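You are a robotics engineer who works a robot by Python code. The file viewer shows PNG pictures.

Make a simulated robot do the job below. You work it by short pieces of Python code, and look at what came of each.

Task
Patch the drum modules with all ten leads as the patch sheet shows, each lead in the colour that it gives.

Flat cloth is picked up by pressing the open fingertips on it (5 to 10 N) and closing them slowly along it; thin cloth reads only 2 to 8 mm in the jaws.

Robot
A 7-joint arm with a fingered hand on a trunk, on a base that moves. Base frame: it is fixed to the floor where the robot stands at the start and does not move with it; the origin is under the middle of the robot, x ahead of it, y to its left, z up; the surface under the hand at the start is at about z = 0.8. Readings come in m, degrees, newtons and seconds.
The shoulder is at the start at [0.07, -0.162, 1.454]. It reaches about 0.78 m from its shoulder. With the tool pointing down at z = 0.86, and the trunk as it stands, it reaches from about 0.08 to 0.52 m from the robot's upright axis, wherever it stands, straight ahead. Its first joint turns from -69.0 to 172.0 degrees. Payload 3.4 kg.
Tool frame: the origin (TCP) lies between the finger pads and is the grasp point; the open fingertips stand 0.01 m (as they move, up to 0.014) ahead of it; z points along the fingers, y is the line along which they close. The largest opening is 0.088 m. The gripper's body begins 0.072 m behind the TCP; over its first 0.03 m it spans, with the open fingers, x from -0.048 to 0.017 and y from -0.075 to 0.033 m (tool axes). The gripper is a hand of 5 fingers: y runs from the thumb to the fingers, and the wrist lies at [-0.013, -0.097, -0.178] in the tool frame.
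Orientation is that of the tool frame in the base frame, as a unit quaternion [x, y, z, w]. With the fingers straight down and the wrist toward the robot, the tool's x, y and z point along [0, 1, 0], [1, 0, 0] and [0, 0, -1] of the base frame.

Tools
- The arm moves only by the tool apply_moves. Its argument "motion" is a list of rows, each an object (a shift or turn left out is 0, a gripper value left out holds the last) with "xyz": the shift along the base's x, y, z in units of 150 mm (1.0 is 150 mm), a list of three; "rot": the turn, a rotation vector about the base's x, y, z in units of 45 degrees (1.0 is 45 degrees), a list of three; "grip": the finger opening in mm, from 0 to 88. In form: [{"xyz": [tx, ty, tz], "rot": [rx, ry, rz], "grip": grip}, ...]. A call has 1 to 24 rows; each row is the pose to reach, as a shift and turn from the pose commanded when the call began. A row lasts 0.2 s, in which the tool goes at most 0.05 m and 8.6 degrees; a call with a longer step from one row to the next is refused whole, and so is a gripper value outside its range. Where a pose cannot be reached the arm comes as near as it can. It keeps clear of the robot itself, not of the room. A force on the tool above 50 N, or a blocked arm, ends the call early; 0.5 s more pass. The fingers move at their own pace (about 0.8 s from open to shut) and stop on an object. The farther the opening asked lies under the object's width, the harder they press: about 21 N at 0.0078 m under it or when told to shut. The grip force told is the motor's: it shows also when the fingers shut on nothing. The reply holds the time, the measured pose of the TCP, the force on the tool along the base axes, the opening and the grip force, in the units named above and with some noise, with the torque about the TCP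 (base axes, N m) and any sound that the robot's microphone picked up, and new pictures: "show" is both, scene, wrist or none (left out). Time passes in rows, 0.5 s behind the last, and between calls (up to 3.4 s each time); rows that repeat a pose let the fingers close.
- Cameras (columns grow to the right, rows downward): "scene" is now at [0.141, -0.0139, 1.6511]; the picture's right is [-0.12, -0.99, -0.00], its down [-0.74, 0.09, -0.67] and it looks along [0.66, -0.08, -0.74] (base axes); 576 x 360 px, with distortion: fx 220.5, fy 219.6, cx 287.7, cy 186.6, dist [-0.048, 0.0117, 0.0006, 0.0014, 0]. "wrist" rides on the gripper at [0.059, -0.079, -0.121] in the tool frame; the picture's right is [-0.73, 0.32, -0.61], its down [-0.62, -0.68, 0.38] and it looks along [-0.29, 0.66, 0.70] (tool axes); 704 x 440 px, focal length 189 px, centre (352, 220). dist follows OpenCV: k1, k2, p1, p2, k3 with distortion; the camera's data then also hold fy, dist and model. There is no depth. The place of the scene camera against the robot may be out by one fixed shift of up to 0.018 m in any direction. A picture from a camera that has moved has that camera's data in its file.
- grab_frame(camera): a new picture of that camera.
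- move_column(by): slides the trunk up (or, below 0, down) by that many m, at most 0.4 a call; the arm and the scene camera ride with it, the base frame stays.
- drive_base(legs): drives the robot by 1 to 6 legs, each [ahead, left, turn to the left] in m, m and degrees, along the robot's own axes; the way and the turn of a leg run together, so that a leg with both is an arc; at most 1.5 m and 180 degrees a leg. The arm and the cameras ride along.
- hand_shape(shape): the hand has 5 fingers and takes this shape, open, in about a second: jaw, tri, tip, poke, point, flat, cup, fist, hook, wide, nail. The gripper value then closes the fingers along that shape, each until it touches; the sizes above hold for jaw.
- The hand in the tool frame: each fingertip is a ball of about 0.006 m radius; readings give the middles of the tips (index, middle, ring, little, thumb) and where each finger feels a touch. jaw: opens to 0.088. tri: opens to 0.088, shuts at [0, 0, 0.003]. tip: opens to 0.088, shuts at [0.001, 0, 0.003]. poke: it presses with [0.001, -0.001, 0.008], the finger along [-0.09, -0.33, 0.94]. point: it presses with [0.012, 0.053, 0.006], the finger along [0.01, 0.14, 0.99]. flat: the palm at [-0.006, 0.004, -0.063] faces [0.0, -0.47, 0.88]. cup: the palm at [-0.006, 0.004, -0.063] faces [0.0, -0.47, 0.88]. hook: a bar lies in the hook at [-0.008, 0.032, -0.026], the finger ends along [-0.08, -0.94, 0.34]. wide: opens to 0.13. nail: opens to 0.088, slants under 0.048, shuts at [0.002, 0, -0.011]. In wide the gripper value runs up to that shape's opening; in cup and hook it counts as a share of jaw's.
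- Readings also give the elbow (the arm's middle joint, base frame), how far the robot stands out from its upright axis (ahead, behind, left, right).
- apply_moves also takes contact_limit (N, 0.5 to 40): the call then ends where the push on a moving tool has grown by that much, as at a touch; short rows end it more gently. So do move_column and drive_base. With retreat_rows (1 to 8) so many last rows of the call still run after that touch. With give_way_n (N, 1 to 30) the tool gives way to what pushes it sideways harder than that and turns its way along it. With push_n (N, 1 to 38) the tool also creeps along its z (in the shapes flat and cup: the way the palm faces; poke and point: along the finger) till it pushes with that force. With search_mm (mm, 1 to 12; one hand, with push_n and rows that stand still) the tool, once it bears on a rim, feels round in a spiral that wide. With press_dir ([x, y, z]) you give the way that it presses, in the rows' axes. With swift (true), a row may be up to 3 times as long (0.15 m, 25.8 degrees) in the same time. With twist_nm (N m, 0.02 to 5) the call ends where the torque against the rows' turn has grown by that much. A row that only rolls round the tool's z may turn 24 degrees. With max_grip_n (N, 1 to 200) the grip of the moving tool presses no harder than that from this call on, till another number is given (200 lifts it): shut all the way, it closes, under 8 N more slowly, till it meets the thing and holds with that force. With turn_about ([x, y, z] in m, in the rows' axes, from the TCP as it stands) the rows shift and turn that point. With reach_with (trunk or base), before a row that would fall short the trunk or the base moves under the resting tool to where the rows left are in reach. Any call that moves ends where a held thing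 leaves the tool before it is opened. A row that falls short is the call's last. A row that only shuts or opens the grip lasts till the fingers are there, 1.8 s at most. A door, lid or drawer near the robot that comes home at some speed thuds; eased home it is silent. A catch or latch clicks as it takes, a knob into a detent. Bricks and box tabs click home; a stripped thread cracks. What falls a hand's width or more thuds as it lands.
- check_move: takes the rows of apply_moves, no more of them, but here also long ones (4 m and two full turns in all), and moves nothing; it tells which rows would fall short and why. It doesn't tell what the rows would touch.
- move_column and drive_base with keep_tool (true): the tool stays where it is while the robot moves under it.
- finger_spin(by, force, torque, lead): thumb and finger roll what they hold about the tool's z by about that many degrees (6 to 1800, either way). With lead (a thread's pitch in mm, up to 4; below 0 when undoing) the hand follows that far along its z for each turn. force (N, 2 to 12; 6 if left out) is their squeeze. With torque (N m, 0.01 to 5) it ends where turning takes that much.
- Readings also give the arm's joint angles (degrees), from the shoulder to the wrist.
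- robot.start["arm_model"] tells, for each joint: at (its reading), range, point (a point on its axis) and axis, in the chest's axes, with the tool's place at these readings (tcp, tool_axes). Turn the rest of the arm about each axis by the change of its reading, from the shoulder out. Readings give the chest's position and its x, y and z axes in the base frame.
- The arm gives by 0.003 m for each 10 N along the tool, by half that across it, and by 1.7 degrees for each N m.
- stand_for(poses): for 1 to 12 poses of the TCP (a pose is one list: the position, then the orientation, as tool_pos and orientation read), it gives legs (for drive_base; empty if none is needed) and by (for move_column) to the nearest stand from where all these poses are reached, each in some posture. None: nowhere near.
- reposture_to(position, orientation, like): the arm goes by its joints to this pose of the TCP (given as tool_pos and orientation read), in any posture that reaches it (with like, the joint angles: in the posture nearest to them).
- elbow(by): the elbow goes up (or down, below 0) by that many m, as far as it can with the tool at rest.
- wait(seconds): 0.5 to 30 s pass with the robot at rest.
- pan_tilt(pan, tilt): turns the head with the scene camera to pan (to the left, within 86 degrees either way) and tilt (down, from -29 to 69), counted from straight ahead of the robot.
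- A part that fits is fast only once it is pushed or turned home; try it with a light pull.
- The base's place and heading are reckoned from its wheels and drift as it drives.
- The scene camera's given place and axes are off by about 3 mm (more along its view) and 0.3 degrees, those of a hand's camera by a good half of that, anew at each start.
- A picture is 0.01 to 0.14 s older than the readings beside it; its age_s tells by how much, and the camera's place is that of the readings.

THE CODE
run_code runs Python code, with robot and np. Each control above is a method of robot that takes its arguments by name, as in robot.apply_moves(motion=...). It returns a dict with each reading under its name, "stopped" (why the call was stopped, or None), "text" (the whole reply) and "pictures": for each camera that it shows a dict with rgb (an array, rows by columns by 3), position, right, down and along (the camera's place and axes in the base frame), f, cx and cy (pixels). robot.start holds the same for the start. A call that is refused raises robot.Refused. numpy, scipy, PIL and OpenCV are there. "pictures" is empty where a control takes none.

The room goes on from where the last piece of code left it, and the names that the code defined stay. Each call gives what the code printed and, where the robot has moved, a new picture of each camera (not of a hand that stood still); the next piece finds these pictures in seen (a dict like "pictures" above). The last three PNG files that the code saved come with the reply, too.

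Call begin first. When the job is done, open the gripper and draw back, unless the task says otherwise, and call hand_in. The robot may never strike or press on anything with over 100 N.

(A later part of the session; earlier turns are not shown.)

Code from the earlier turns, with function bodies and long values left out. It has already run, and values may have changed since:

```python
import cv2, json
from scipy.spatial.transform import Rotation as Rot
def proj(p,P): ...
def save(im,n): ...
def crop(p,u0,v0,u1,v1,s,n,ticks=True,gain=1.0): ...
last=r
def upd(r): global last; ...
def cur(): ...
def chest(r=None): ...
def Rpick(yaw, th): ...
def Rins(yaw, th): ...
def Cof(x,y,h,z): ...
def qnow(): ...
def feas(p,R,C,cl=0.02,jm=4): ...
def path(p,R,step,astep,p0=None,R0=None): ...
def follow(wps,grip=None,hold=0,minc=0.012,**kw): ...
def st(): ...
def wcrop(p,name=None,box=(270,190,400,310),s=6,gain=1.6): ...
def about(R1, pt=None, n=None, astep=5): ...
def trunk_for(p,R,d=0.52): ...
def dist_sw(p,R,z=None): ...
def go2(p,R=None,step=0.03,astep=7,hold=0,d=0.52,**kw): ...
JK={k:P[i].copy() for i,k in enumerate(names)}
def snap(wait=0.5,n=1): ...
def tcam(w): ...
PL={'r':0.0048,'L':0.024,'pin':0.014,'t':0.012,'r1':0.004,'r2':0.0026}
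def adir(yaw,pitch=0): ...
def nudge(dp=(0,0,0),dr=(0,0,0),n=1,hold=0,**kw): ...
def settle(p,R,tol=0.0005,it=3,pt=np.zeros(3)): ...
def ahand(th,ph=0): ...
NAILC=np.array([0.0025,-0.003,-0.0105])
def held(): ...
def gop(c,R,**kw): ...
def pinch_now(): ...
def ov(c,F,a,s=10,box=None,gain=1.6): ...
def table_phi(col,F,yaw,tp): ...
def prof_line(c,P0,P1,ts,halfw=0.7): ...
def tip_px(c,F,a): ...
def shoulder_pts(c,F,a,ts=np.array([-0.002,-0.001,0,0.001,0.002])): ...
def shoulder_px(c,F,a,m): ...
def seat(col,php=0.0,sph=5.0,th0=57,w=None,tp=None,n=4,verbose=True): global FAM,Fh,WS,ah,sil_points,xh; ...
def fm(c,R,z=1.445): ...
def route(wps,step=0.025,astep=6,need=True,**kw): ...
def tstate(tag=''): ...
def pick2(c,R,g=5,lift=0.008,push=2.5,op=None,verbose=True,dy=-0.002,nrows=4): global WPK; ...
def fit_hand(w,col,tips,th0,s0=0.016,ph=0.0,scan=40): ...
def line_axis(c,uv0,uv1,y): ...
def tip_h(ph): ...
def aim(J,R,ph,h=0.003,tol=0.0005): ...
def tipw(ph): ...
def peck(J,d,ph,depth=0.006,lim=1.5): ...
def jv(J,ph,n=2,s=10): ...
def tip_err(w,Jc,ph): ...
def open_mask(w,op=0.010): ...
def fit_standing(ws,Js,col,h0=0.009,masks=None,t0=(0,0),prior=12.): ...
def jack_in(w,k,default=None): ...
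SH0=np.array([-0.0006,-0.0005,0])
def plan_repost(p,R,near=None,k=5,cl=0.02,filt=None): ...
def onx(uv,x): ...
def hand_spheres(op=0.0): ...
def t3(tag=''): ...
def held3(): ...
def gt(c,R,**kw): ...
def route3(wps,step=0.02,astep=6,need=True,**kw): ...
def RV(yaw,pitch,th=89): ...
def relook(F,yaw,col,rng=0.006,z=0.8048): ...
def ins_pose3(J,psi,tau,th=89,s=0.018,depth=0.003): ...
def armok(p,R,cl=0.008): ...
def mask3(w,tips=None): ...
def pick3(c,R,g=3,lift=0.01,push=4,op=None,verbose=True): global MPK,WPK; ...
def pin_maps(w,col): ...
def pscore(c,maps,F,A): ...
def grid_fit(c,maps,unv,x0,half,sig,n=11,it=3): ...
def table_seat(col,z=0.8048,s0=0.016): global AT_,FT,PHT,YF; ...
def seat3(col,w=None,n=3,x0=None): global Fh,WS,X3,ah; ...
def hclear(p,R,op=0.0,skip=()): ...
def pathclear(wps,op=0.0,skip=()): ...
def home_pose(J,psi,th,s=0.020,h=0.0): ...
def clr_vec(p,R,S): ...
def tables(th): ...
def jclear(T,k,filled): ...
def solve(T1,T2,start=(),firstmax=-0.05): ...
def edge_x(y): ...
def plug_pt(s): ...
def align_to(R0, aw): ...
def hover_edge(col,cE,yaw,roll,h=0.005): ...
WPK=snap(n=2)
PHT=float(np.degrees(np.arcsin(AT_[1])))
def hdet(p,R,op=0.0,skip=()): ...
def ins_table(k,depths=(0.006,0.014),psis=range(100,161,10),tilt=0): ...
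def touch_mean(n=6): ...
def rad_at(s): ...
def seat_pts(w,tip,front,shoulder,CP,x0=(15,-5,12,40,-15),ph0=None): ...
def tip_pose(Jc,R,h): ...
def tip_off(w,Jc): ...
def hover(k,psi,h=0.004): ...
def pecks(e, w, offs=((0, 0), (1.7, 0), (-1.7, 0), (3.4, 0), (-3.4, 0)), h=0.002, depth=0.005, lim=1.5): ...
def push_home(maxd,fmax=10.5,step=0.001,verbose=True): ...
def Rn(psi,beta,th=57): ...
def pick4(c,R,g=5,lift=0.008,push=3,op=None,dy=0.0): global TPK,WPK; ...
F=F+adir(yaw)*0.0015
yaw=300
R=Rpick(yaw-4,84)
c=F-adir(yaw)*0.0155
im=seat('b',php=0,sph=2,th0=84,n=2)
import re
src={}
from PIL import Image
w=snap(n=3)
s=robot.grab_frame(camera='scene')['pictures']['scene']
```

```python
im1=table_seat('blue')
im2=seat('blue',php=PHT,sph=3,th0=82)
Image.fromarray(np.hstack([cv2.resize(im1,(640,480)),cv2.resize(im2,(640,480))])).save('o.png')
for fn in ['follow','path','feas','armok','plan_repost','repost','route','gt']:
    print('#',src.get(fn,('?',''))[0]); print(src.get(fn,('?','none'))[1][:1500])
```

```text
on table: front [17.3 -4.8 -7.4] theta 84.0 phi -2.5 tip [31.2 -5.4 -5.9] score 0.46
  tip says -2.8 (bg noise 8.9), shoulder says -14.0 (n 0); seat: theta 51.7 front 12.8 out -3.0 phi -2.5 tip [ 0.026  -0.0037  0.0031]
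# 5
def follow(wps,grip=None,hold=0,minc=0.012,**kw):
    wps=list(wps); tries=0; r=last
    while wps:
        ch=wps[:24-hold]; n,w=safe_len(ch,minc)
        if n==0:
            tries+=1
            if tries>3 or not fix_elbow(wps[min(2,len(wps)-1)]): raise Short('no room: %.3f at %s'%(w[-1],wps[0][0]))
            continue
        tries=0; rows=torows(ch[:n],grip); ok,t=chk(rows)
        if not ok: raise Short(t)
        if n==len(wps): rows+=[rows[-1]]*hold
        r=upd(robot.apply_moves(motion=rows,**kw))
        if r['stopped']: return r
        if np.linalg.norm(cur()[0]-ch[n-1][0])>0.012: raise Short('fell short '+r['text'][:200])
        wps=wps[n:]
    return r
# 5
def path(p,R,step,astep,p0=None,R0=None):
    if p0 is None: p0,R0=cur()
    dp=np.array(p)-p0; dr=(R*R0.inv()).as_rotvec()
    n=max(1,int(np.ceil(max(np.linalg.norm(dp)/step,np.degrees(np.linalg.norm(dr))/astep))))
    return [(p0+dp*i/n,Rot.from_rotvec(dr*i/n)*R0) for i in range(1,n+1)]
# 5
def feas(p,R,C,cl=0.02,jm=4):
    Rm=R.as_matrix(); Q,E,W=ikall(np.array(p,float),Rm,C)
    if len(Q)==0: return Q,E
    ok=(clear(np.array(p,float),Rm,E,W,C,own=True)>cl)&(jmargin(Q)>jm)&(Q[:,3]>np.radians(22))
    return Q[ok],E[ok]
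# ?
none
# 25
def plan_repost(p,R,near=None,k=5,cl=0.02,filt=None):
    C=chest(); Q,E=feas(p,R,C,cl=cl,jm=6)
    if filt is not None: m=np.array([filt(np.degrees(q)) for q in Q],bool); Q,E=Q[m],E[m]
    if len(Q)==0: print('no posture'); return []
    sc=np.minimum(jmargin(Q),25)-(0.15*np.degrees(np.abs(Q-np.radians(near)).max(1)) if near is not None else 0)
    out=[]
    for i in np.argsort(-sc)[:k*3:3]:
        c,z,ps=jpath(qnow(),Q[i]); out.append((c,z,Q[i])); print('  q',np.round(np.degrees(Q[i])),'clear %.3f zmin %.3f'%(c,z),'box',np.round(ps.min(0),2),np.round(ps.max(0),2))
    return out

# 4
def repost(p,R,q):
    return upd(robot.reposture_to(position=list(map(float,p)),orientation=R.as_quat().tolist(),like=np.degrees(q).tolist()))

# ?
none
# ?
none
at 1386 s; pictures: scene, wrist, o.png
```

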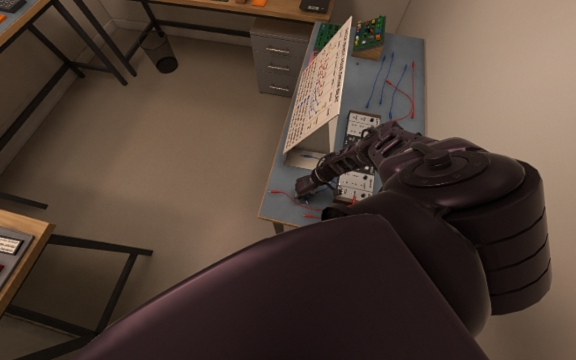

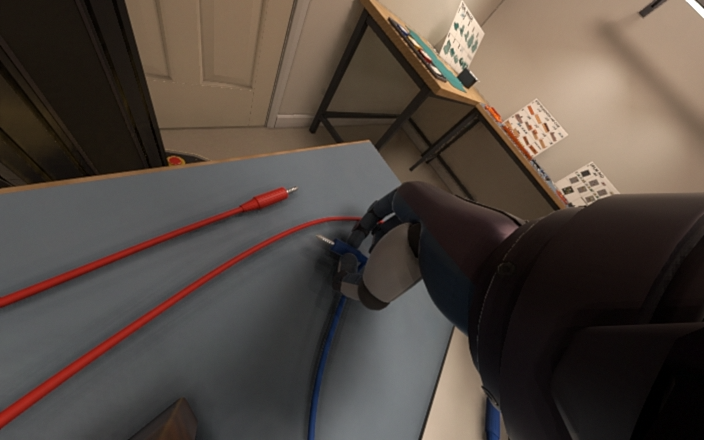

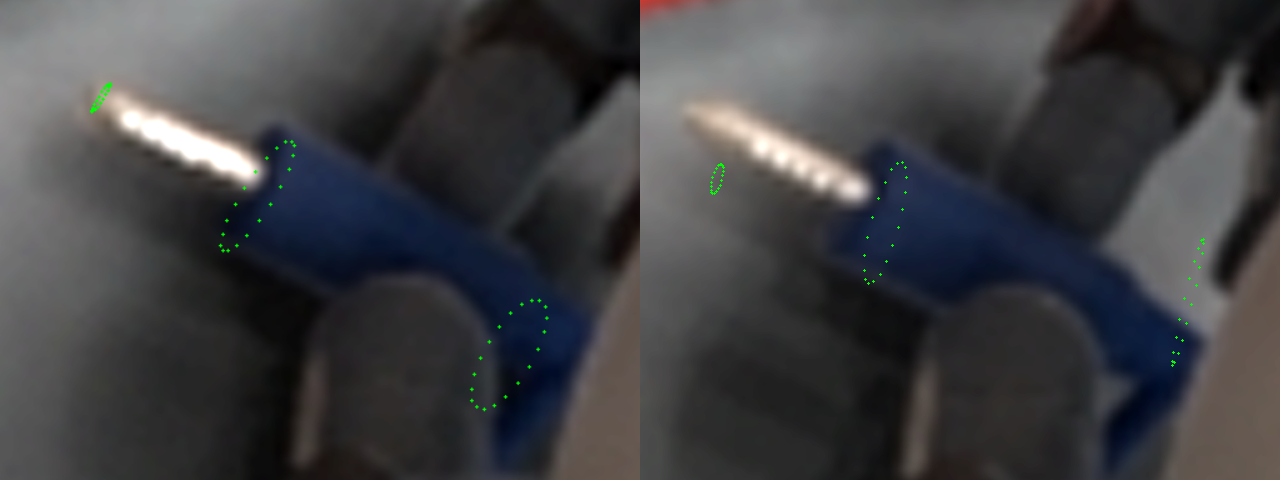

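```python
def wc(w,box=(290,205,385,290),s=6,gain=1.6): return crop(w,*box,s,None,gain=gain,ticks=False)
ims=[wc(snap(n=2))]
c=pinch_now(); R0=cur()[1]
gop([c[0]+0.01,c[1]+0.01,0.90],R0,step=0.015); tstate('up'); ims.append(wc(snap(n=2)))
R1=Rot.from_rotvec(adir(296+90)*np.radians(80))*R0
print('pin dir',R1.apply(ahand(84)),'z',R1.apply([0,0,1]))
for p,R in about(R1,NAILC,n=6): print(np.round(p,3),hclear(p,R),len(feas(p,R,chest())[0]))
Image.fromarray(np.hstack(ims)).save('o.png')
```

```text
up w 4.6 f 5.1 Fz -0.4 sep 18.2 I[ 4.7  6.3 -9.5] T[  1.6 -11.3 -12.7] t0[-1.6 -3.6 -1.6] t4[1.3 4.1 2.6]
pin dir [ 0.0767 -0.1561 -0.9848] z [-0.4196  0.8647 -0.2759]
[ 0.339 -0.33   0.89 ] (0.073, 'sheet') 49
[ 0.338 -0.328  0.891] (0.0842, 'case') 54
[ 0.337 -0.326  0.893] (0.0837, 'case') 49
[ 0.336 -0.325  0.895] (0.0817, 'case') 50
[ 0.336 -0.324  0.897] (0.0766, 'case') 52
[ 0.336 -0.324  0.9  ] (0.0553, 'table') 42
at 1389 s; pictures: scene, wrist, o.png
```

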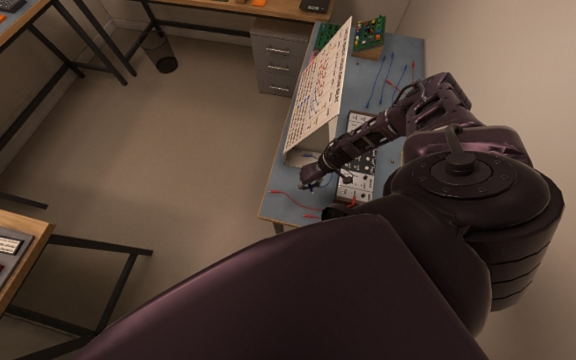

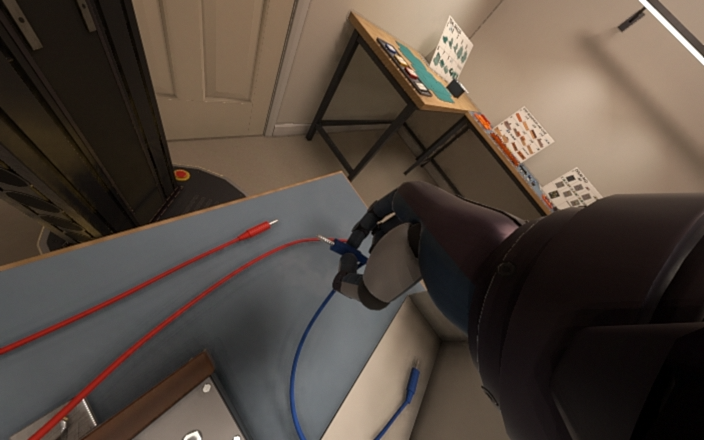

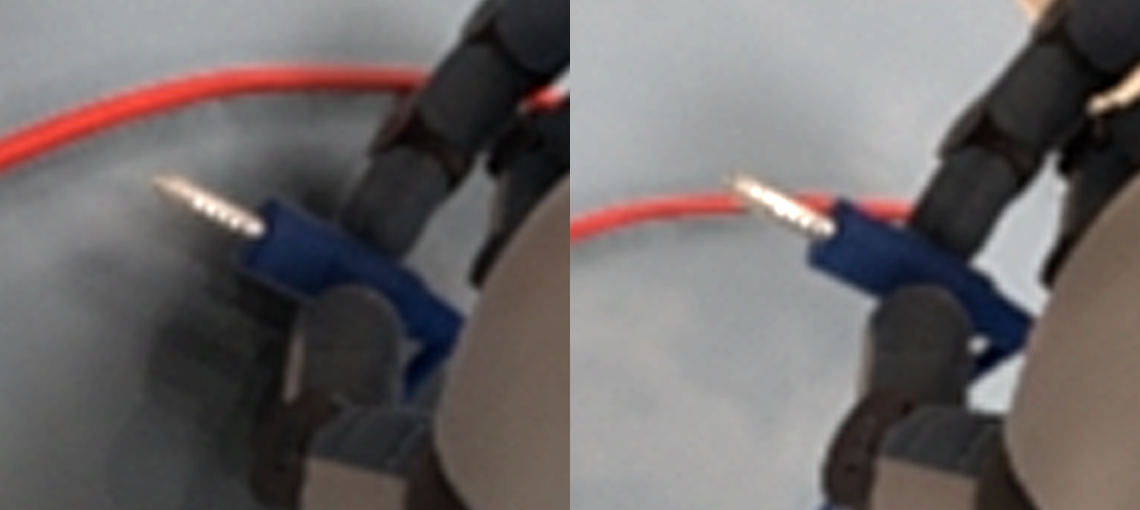

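```python
ims=[]
for ang in (27,54,80):
    Ri=Rot.from_rotvec(adir(296+90)*np.radians(ang))*R0
    follow(about(Ri,NAILC)); w=snap(n=2); tstate('p%d'%ang); ims.append(wc(w))
    if not held(): break
Image.fromarray(np.hstack(ims)).save('o.png'); print(last['joint angles'] if 'joint angles' in last else np.degrees(qnow()).round())
```

```text
p27 w 4.6 f 4.9 Fz -0.0 sep 18.2 I[ 2.9  5.7 -9.6] T[  2.2 -12.3 -12. ] t0[ 0.3 -2.6 -0.6] t4[0.2 5.7 2.2]
p54 w 3.6 f 4.9 Fz 0.1 sep 17.0 I[ 2.9  5.7 -9.6] T[  2.  -11.1 -12. ] t0[ 0.5 -2.5 -1.1] t4[1.1 4.4 1.3]
p80 w 3.6 f 5.2 Fz -0.1 sep 17.0 I[ 2.9  5.7 -9.6] T[  2.  -11.1 -12. ] t0[ 0.3 -2.7  0. ] t4[1.  4.4 1.7]
[-25.6, 11.4, 8.3, 69.5, -37.4, 43.6, -41.9]
at 1396 s; pictures: scene, wrist, o.png
```

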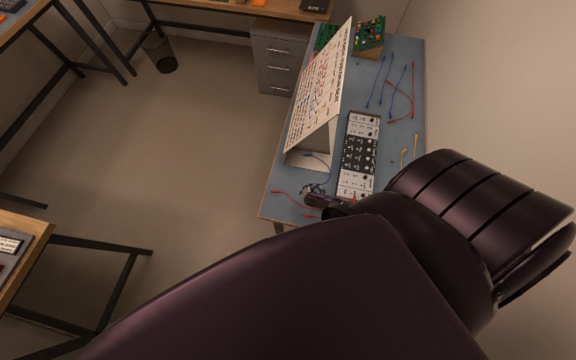

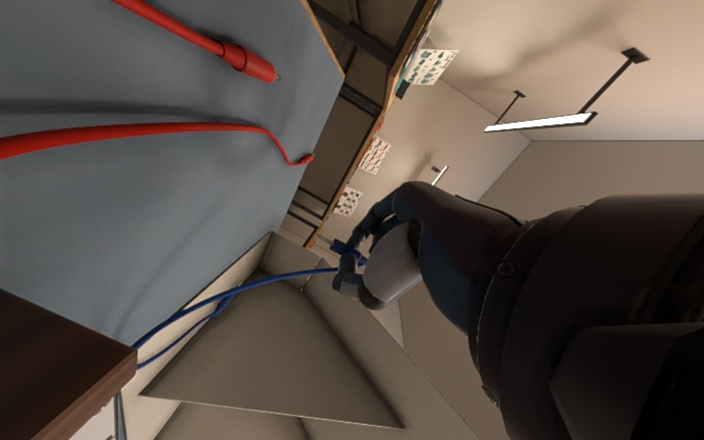

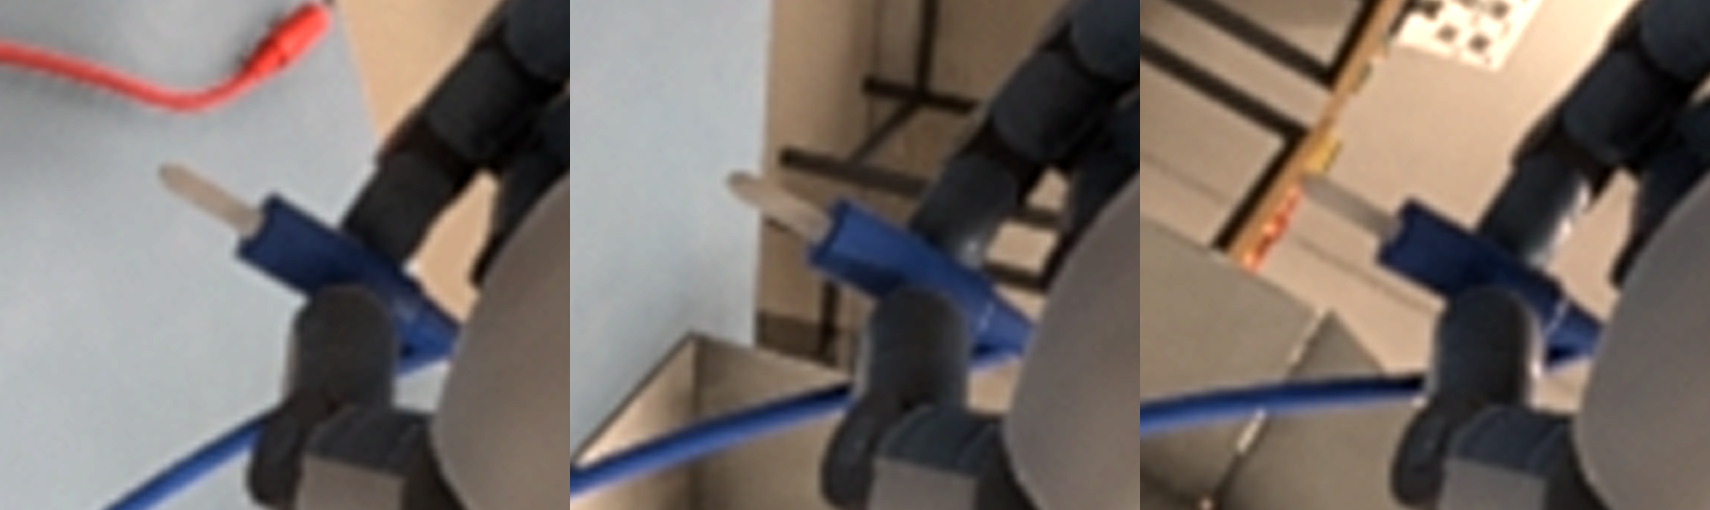

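```python
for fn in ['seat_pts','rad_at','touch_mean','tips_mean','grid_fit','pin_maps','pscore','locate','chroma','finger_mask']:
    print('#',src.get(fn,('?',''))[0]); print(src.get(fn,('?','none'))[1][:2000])
w=snap(n=4); Image.fromarray(crop(w,305,220,375,275,16,None,gain=1.8,ticks=True)).save('o.png')
```

```text
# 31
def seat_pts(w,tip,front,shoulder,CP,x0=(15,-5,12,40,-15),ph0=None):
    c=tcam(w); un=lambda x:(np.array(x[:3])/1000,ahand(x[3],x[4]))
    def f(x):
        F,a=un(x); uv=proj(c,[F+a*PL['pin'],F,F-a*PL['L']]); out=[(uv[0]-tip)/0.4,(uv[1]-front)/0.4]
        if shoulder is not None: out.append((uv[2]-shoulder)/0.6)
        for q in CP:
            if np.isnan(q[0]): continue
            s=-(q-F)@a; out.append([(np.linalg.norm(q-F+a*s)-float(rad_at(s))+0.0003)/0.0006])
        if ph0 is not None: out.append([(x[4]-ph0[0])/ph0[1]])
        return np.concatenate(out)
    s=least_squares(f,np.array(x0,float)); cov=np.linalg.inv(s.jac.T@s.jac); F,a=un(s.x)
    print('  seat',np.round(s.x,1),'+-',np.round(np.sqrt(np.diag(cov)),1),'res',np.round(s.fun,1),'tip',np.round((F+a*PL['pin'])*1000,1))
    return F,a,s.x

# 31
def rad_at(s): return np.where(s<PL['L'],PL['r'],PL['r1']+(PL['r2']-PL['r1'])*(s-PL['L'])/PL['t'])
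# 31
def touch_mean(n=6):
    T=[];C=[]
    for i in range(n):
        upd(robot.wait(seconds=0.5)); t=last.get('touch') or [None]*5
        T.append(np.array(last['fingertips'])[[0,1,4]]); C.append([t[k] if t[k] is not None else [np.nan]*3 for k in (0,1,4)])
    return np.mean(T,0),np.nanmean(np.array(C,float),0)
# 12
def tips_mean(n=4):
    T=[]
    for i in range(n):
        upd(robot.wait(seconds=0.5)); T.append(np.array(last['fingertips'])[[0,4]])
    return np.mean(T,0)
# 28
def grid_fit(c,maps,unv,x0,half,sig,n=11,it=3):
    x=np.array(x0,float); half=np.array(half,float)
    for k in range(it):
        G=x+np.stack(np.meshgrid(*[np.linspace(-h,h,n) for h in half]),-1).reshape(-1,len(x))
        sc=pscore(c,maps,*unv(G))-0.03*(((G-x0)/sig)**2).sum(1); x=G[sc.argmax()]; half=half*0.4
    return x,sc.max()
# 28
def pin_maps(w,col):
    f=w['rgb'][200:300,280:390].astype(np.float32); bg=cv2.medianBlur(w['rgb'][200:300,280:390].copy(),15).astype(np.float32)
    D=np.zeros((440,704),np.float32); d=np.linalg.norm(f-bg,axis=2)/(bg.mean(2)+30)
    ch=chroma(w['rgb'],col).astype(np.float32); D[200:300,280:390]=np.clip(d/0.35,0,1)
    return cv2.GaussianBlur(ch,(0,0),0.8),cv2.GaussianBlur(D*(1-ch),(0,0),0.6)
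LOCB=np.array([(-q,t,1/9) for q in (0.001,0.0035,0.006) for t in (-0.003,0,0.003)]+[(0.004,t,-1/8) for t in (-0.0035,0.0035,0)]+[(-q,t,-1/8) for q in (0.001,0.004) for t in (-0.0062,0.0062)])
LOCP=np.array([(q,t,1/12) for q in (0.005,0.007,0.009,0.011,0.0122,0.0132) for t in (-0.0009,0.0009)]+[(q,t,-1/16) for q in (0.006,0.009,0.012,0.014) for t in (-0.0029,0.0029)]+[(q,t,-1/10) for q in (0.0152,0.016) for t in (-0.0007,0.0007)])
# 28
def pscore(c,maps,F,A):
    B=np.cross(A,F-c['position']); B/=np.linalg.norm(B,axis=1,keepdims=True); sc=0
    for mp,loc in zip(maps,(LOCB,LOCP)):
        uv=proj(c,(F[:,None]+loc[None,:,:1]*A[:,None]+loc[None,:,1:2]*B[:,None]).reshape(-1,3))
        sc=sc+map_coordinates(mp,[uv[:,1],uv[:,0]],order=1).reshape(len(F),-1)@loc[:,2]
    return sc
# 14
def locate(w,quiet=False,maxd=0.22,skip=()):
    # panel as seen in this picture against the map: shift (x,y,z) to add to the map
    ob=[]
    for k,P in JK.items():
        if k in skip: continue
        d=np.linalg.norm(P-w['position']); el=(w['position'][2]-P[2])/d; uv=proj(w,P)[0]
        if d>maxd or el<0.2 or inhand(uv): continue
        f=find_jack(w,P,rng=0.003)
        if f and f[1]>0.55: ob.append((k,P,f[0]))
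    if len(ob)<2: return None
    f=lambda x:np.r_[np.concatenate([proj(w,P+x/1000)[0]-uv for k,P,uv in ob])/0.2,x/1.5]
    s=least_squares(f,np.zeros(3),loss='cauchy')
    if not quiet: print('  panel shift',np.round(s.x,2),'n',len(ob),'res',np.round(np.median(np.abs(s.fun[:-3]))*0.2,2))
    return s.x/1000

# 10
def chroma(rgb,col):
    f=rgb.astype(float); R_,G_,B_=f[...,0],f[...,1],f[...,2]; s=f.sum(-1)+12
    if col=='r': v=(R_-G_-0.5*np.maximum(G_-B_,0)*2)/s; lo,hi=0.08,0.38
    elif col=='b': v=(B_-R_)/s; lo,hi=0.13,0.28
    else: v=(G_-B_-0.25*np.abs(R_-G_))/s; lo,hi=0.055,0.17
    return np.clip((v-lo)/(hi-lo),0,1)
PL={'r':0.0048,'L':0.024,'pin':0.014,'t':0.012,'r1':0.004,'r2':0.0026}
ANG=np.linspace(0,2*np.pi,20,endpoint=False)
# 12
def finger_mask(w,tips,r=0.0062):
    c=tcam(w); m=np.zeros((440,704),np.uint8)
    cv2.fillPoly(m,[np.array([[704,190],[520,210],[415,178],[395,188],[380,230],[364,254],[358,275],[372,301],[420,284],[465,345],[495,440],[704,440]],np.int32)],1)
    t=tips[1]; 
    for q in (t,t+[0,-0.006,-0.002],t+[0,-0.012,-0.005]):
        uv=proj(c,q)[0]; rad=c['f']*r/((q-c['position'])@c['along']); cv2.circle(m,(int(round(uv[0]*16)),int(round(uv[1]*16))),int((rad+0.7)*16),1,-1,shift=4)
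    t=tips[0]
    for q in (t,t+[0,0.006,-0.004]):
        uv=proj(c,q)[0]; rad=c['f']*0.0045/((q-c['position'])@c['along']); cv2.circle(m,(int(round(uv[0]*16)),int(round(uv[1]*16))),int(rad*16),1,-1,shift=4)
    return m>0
at 1397 s; pictures: scene, wrist, o.png
```

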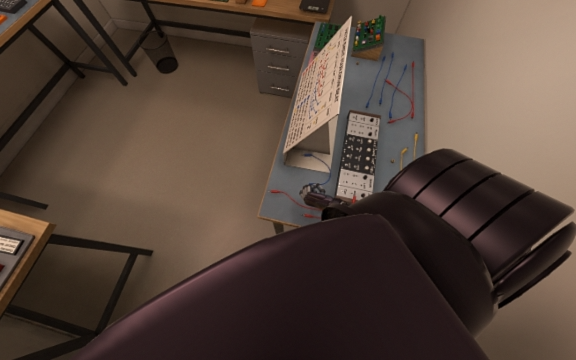

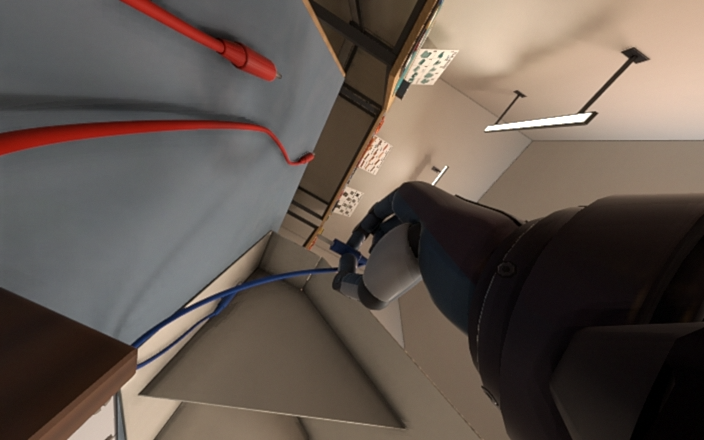

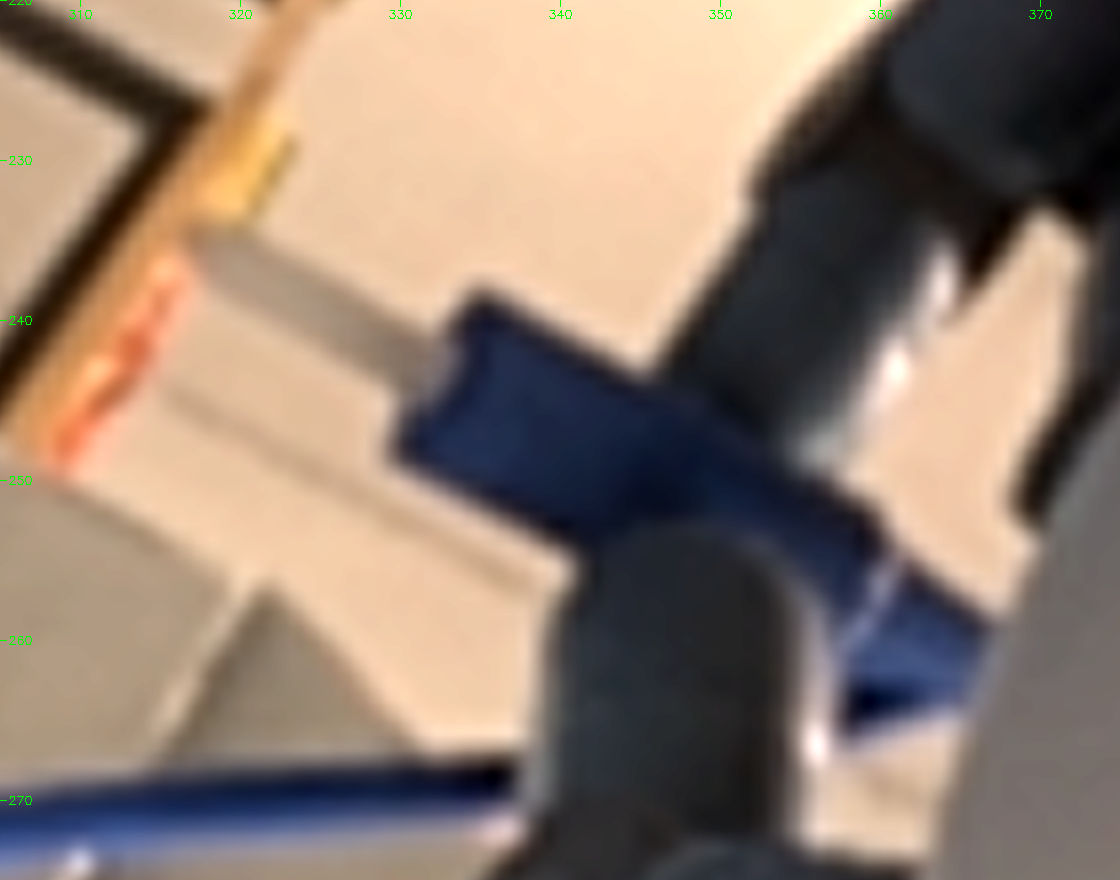

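```python
T,CP=touch_mean(4); print(np.round(T*1000,1),np.round(CP*1000,1))
for ph0 in (None,(-6,4),(0,4)):
    F_,a_,x_=seat_pts(w,np.array([316.8,235.0]),np.array([332.2,243.4]),np.array([357.5,256.6]),CP,x0=(17,-4,-7,80,-5),ph0=ph0)
c_=tcam(w); print(c_['position'],c_['f'])
for psi in (110,116,124,132):
    for tau in (70,76,82):
        R=Rins(psi,tau); p=JK['BO']+[0,0,0.024]-R.apply(NAILC)
        print(psi,tau,{k:round(v*1000) for k,v in hdet(p,R).items()},len(feas(p,R,chest())[0]))
```

```text
<string>:7: RuntimeWarning: Mean of empty slice
[[  2.9   5.7  -9.6]
 [ -7.8  -2.5 -48. ]
 [  2.  -11.1 -12. ]] [[ 2.8  3.  -9.7]
 [ nan  nan  nan]
 [ 3.1 -6.7 -9.8]]
  seat [ 19.5  -4.9  -8.8  89.2 -10.4] +- [0.5 0.8 1.3 2.5 1.7] res [-0.7 -0.1  0.9  0.1 -0.3 -0.   0.5  0.4] tip [33.2 -7.4 -8.6]
  seat [19.3 -4.6 -8.4 88.3 -9.7] +- [0.4 0.7 1.2 2.4 1.6] res [-0.7 -0.3  0.9  0.1 -0.1  0.2  0.5  0.5 -0.9] tip [33.1 -7.  -8. ]
  seat [19.1 -4.2 -7.8 86.8 -8.6] +- [0.4 0.7 1.2 2.6 1.7] res [-0.9 -0.5  0.8  0.1  0.2  0.7  0.5  0.7 -2.1] tip [32.9 -6.3 -7. ]
[ 0.0609 -0.0808 -0.1224] 188.81002941080095
110 70 {'knob': 21, 'case': -6, 'sheet': 80, 'wall': 144, 'tips': 17, 'table': 33} 0
110 76 {'knob': 16, 'case': -8, 'sheet': 80, 'wall': 141, 'tips': 17, 'table': 20} 0
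110 82 {'knob': 8, 'case': -10, 'sheet': 80, 'wall': 140, 'tips': 17, 'table': 6} 0
116 70 {'knob': 17, 'case': 3, 'sheet': 82, 'wall': 133, 'tips': 17, 'table': 33} 0
116 76 {'knob': 11, 'case': 1, 'sheet': 82, 'wall': 130, 'tips': 17, 'table': 20} 0
116 82 {'knob': 5, 'case': -1, 'sheet': 82, 'wall': 128, 'tips': 17, 'table': 6} 0
124 70 {'knob': 15, 'case': 13, 'sheet': 84, 'wall': 121, 'tips': 17, 'table': 33} 0
124 76 {'knob': 8, 'case': 11, 'sheet': 84, 'wall': 117, 'tips': 17, 'table': 20} 0
124 82 {'knob': 1, 'case': 8, 'sheet': 84, 'wall': 115, 'tips': 17, 'table': 6} 0
132 70 {'knob': 14, 'case': 17, 'sheet': 85, 'wall': 112, 'tips': 17, 'table': 33} 0
132 76 {'knob': 8, 'case': 16, 'sheet': 85, 'wall': 108, 'tips': 17, 'table': 20} 0
132 82 {'knob': 1, 'case': 12, 'sheet': 85, 'wall': 105, 'tips': 17, 'table': 6} 0
at 1399 s; pictures: scene, wrist
```

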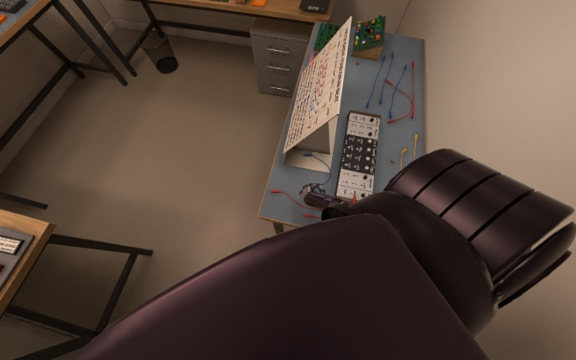

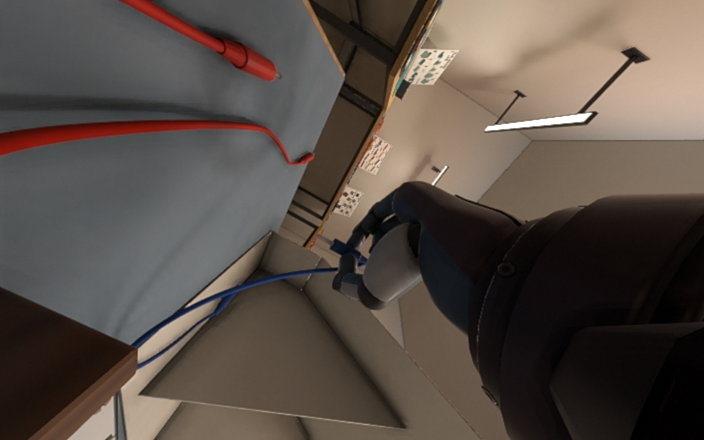

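```python
Fh,ah=np.array([19.3,-4.6,-8.4])/1000,ahand(87.5,-9.5)
def Rflat(psi,tau,roll=0):
    R=Rins(psi,tau); return R*Rot.from_rotvec([0,0,np.radians(roll)])
for psi in (118,124,130):
  for tau,roll in ((76,0),(76,4),(80,0),(72,8)):
    R=Rflat(psi,tau,roll); p=tip_pose(JK['BO'],R,-0.007); C=chest(); 
    zt=trunk_for(p,R,0.52); C2=Cof(*[]) if False else None
    print(psi,tau,roll,'lean %.0f'%np.degrees(np.arccos(-R.apply(ah)[2])),{k:round(v*1000) for k,v in hdet(p,R).items() if k in('knob','case','table')},'trunk %.2f'%zt,'d %.3f'%dist_sw(p,R,zt))
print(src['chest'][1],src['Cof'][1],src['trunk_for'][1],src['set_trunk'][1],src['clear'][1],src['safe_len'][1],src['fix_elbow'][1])
```

```text
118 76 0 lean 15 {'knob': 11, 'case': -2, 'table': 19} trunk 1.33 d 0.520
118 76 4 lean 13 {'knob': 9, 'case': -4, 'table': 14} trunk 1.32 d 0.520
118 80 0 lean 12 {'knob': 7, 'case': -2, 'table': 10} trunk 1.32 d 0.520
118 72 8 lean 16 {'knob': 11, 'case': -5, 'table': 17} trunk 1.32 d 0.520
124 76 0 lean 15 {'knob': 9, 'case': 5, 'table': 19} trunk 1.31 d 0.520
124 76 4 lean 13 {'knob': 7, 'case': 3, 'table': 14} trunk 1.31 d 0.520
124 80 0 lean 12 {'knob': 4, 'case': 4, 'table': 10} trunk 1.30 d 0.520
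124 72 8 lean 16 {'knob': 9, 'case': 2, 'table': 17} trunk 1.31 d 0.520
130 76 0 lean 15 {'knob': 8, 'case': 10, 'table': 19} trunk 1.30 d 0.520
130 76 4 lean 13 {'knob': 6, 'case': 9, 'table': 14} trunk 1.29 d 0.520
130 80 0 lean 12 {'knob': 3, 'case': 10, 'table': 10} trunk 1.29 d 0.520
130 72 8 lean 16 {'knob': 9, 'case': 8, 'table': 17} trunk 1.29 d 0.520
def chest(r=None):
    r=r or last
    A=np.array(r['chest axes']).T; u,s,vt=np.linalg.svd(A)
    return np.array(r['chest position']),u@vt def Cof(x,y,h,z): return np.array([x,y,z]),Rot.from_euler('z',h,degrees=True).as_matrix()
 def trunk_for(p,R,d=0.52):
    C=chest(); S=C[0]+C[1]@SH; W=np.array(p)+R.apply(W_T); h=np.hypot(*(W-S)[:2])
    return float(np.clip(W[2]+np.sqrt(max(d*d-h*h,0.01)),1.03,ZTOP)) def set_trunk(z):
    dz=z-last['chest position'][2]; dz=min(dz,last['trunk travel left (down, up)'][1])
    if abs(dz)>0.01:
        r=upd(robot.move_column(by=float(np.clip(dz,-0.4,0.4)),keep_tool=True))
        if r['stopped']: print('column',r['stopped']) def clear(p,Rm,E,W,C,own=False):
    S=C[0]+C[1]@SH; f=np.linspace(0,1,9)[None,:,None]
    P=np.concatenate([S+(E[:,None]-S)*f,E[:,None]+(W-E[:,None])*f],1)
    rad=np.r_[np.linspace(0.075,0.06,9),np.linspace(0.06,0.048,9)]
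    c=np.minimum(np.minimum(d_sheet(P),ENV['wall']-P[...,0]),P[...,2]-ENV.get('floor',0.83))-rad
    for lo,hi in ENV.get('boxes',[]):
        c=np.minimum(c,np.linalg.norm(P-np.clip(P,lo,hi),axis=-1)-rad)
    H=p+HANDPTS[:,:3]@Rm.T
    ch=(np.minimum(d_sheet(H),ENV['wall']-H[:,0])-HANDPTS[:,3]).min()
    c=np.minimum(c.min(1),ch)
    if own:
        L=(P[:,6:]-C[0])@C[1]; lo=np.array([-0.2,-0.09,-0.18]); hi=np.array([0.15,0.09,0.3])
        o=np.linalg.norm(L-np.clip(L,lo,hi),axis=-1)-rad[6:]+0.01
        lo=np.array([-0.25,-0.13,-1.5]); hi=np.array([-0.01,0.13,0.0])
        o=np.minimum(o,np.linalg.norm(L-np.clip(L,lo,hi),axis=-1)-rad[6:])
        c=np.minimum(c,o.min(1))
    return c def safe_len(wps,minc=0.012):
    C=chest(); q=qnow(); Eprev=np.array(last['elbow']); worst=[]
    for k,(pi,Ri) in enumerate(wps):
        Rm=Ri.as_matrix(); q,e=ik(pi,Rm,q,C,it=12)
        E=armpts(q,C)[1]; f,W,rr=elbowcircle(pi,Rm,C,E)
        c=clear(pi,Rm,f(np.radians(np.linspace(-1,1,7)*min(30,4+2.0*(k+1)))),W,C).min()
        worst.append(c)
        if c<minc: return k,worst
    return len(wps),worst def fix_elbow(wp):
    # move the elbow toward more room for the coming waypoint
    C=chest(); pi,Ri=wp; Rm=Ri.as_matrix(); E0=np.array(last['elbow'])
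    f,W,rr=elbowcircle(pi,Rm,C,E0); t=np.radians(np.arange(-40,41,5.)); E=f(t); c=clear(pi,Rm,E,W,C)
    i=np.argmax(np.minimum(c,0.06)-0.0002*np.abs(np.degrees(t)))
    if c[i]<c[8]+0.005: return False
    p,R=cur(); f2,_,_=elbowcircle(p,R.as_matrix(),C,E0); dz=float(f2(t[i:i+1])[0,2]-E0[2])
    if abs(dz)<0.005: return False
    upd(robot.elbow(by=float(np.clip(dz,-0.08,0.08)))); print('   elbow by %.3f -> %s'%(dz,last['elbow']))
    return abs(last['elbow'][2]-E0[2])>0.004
at 1399 s; pictures: none, as the robot has not moved
```

```python
def pc(wps,op=0.0,skip=()):
    p0,R0=cur(); out=[]
    for p,R in wps:
        out.append(min(hclear(*w,op,skip) for w in path(p,R,0.008,4,p0,R0))); p0,R0=p,R
    return out
R=Rflat(130,76); pB=tip_pose(JK['BO']+SH0,R,0.03); p0,R0=cur()
W=[(p0+[0,0,0.05],R0),(np.array([0.42,-0.25,0.95]),R),(pB+[0,0,0.03],R),(pB,R)]
print(pc(W)); ims=[]
for p_,R_ in W:
    go2(p_,R_,step=0.02); w=snap(n=2); ims.append(wc(w,s=4)); tstate()
    if not held(): break
st(); Image.fromarray(np.hstack(ims)).save('o.png')
```

```text
[(0.0625, 'table'), (0.0479, 'knob'), (0.0444, 'case'), (0.02, 'case')]
 w 3.6 f 4.8 Fz -0.5 sep 17.0 I[ 2.9  5.7 -9.6] T[  2.  -11.1 -12. ] t0[ 0.9 -2.6  0.1] t4[1.2 4.5 2.1]
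 w 3.6 f 5.1 Fz 0.4 sep 17.0 I[ 2.9  5.7 -9.6] T[  2.  -11.1 -12. ] t0[ 0.7 -3.   0.6] t4[-0.1  3.4  2.3]
 w 3.6 f 5.1 Fz 0.2 sep 17.0 I[ 2.9  5.7 -9.6] T[  2.  -11.1 -12. ] t0[-0.5 -2.9  0.3] t4[0.  4.  1.9]
 w 3.3 f 5.0 Fz 0.1 sep 17.0 I[ 2.9  5.7 -9.6] T[  2.  -11.1 -12. ] t0[-0.8 -3.1  1.2] t4[-0.2  3.7  1.4]
t 1409.5 p [0.446, -0.1815, 0.9057] F [0.1, 1.1, -0.7] grip 0.0033 5.0 J [-15.9, 40.1, 8.6, 49.2, -33.3, 70.9, -28.2] elb [0.6182, -0.4435, 1.1359] chest z 1.3662 clr 0.091
at 1410 s; pictures: scene, wrist, o.png
```

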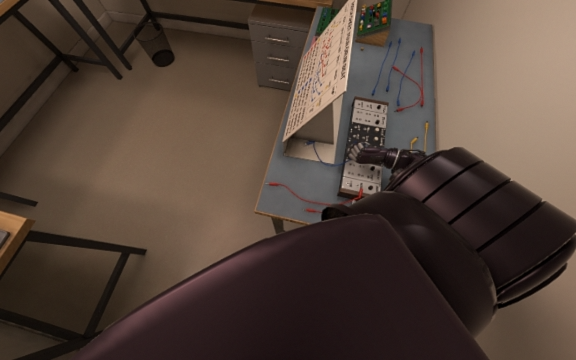

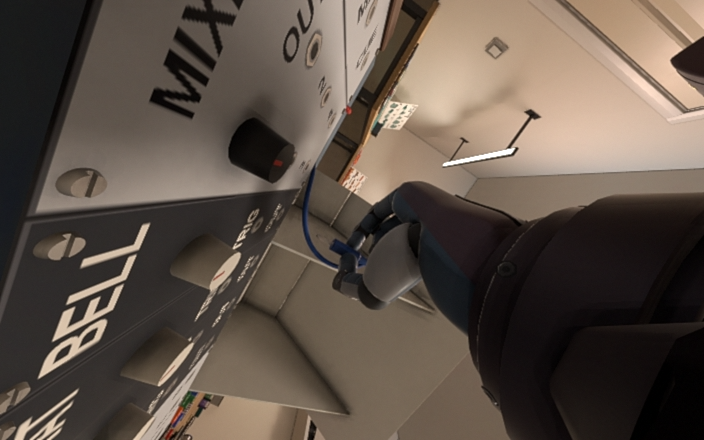

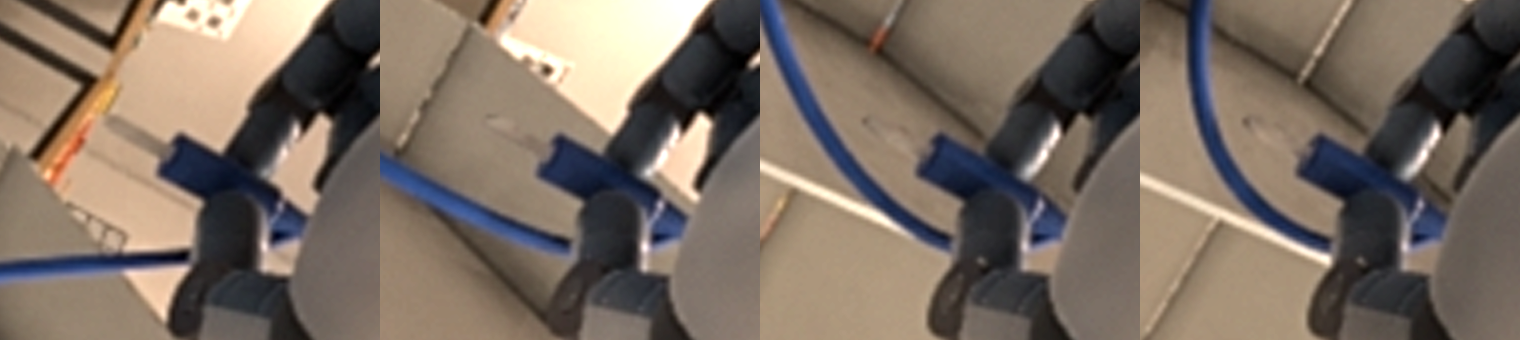

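```python
def scn(n=4):
    ps=[robot.grab_frame(camera='scene')['pictures']['scene'] for _ in range(n)]; d=dict(ps[-1]); d['rgb']=np.mean([p['rgb'].astype(float) for p in ps],0).round().astype(np.uint8); return d
def scrop(d,box,s=8,gain=1.5):
    u0,v0,u1,v1=box; return cv2.resize(np.clip(d['rgb'][v0:v1,u0:u1]*float(gain),0,255).astype(np.uint8),None,fx=s,fy=s,interpolation=cv2.INTER_CUBIC)
sc=scn(); Image.fromarray(scrop(sc,(290,115,410,205),9)).save('s.png')
w=snap(n=4); print('cam',w['position']); im=crop(w,250,130,390,290,7,None,gain=1.6,ticks=True)
for k in ('BO','BT','M3','M4','HO','M1','M2'):
    q=((proj(w,JK[k]+SH0)[0]-[250,130])*7).astype(int); cv2.circle(im,tuple(q),2,(255,0,0),-1); cv2.putText(im,k,tuple(q+[6,0]),0,0.5,(255,255,0),1)
Image.fromarray(im).save('o.png')
```

```text
cam [ 0.5941 -0.2306  0.8755]
at 1410 s; pictures: scene, wrist, s.png, o.png
```

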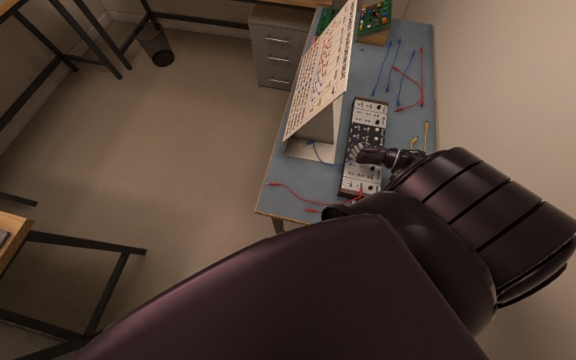

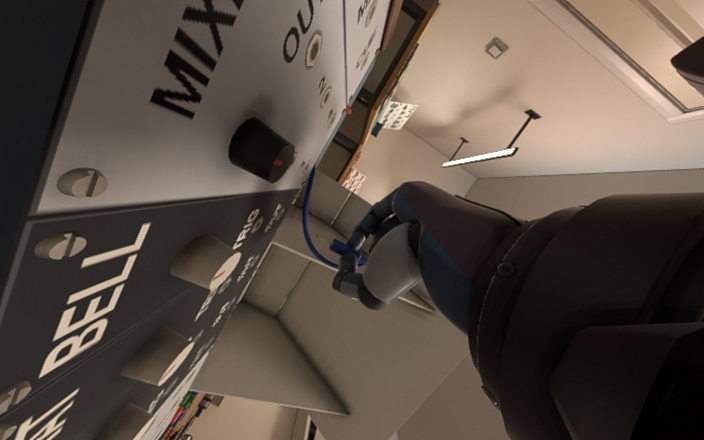

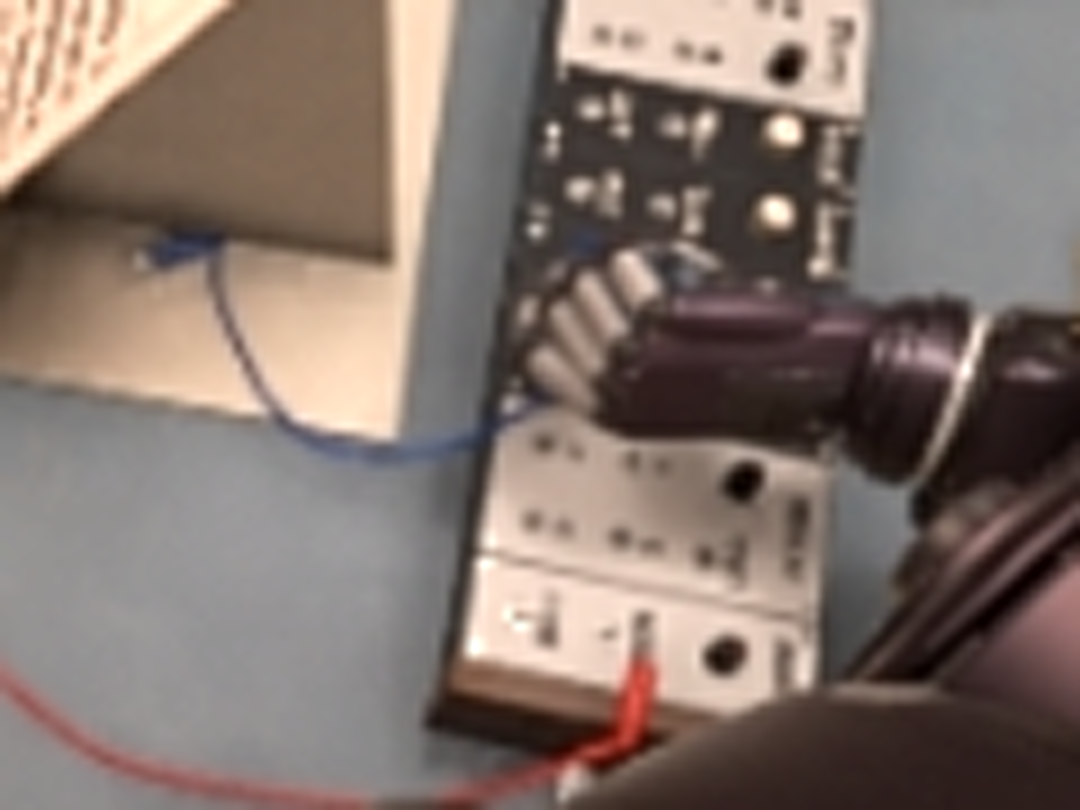

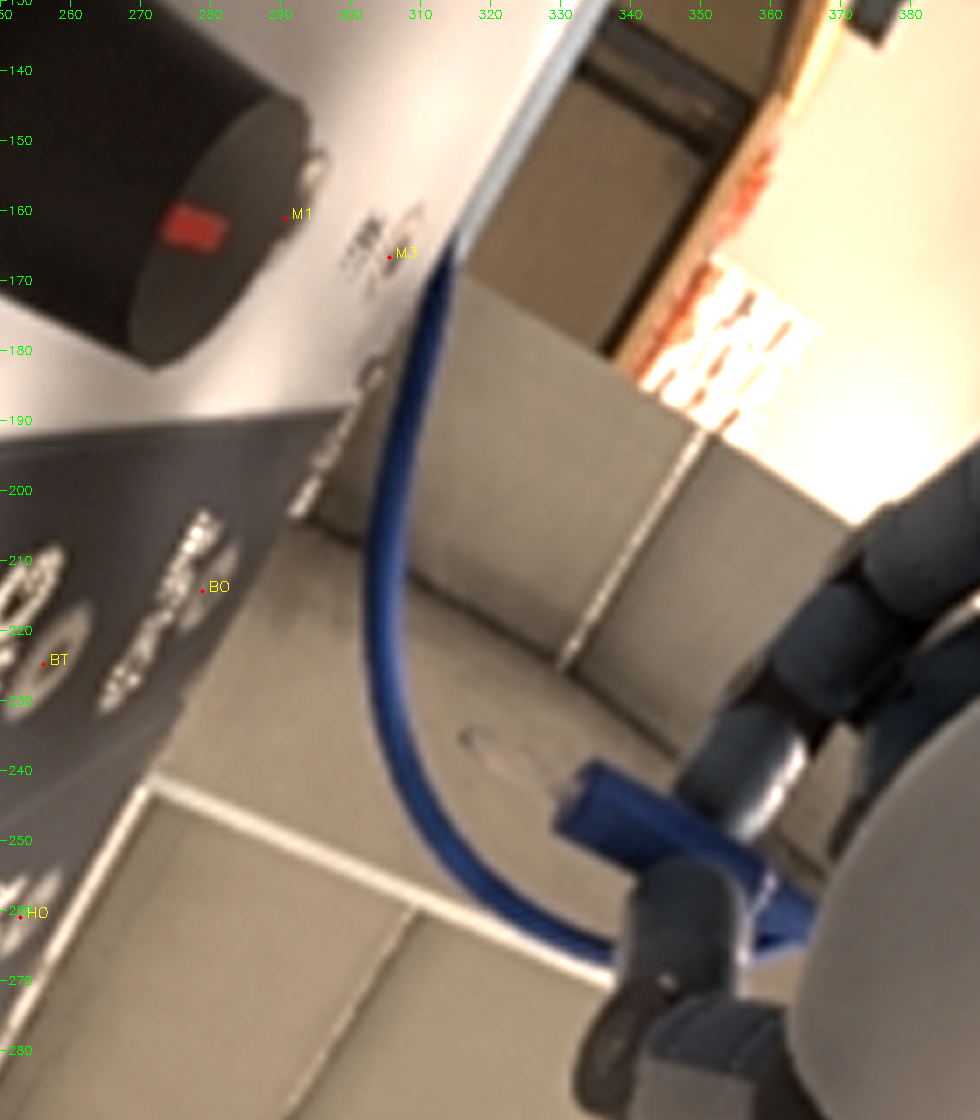

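```python
def jov(w,k,box=(285,195,375,280),s=10,gain=1.7):
    im=crop(w,*box,s,None,gain=gain,ticks=True); p,R=w['tool']; F=p+R.apply(Fh); a=R.apply(ah)
    for P,c in (([JK[k]+SH0],(255,0,0)),([F,F+a*PL['pin'],F-a*PL['L']],(0,255,0))):
        for q in ((proj(w,np.array(P))-box[:2])*s).astype(int): cv2.circle(im,tuple(q),3,c,-1)
    return im
p=tip_pose(JK['BO']+SH0,R,0.010); r=go2(p,R,step=0.005,contact_limit=3); print(r['stopped']); settle(p,R,tol=0.001,it=1)
w=snap(n=4); tstate(); Image.fromarray(jov(w,'BO')).save('o.png'); print(w['position'])
```

```text
None
 w 3.3 f 4.8 Fz 0.2 sep 17.0 I[ 2.9  5.7 -9.6] T[  2.  -11.1 -12. ] t0[ 0.  -3.6  0.3] t4[0.4 4.7 1.9]
[ 0.5923 -0.2322  0.8549]
at 1416 s; pictures: scene, wrist, o.png
```

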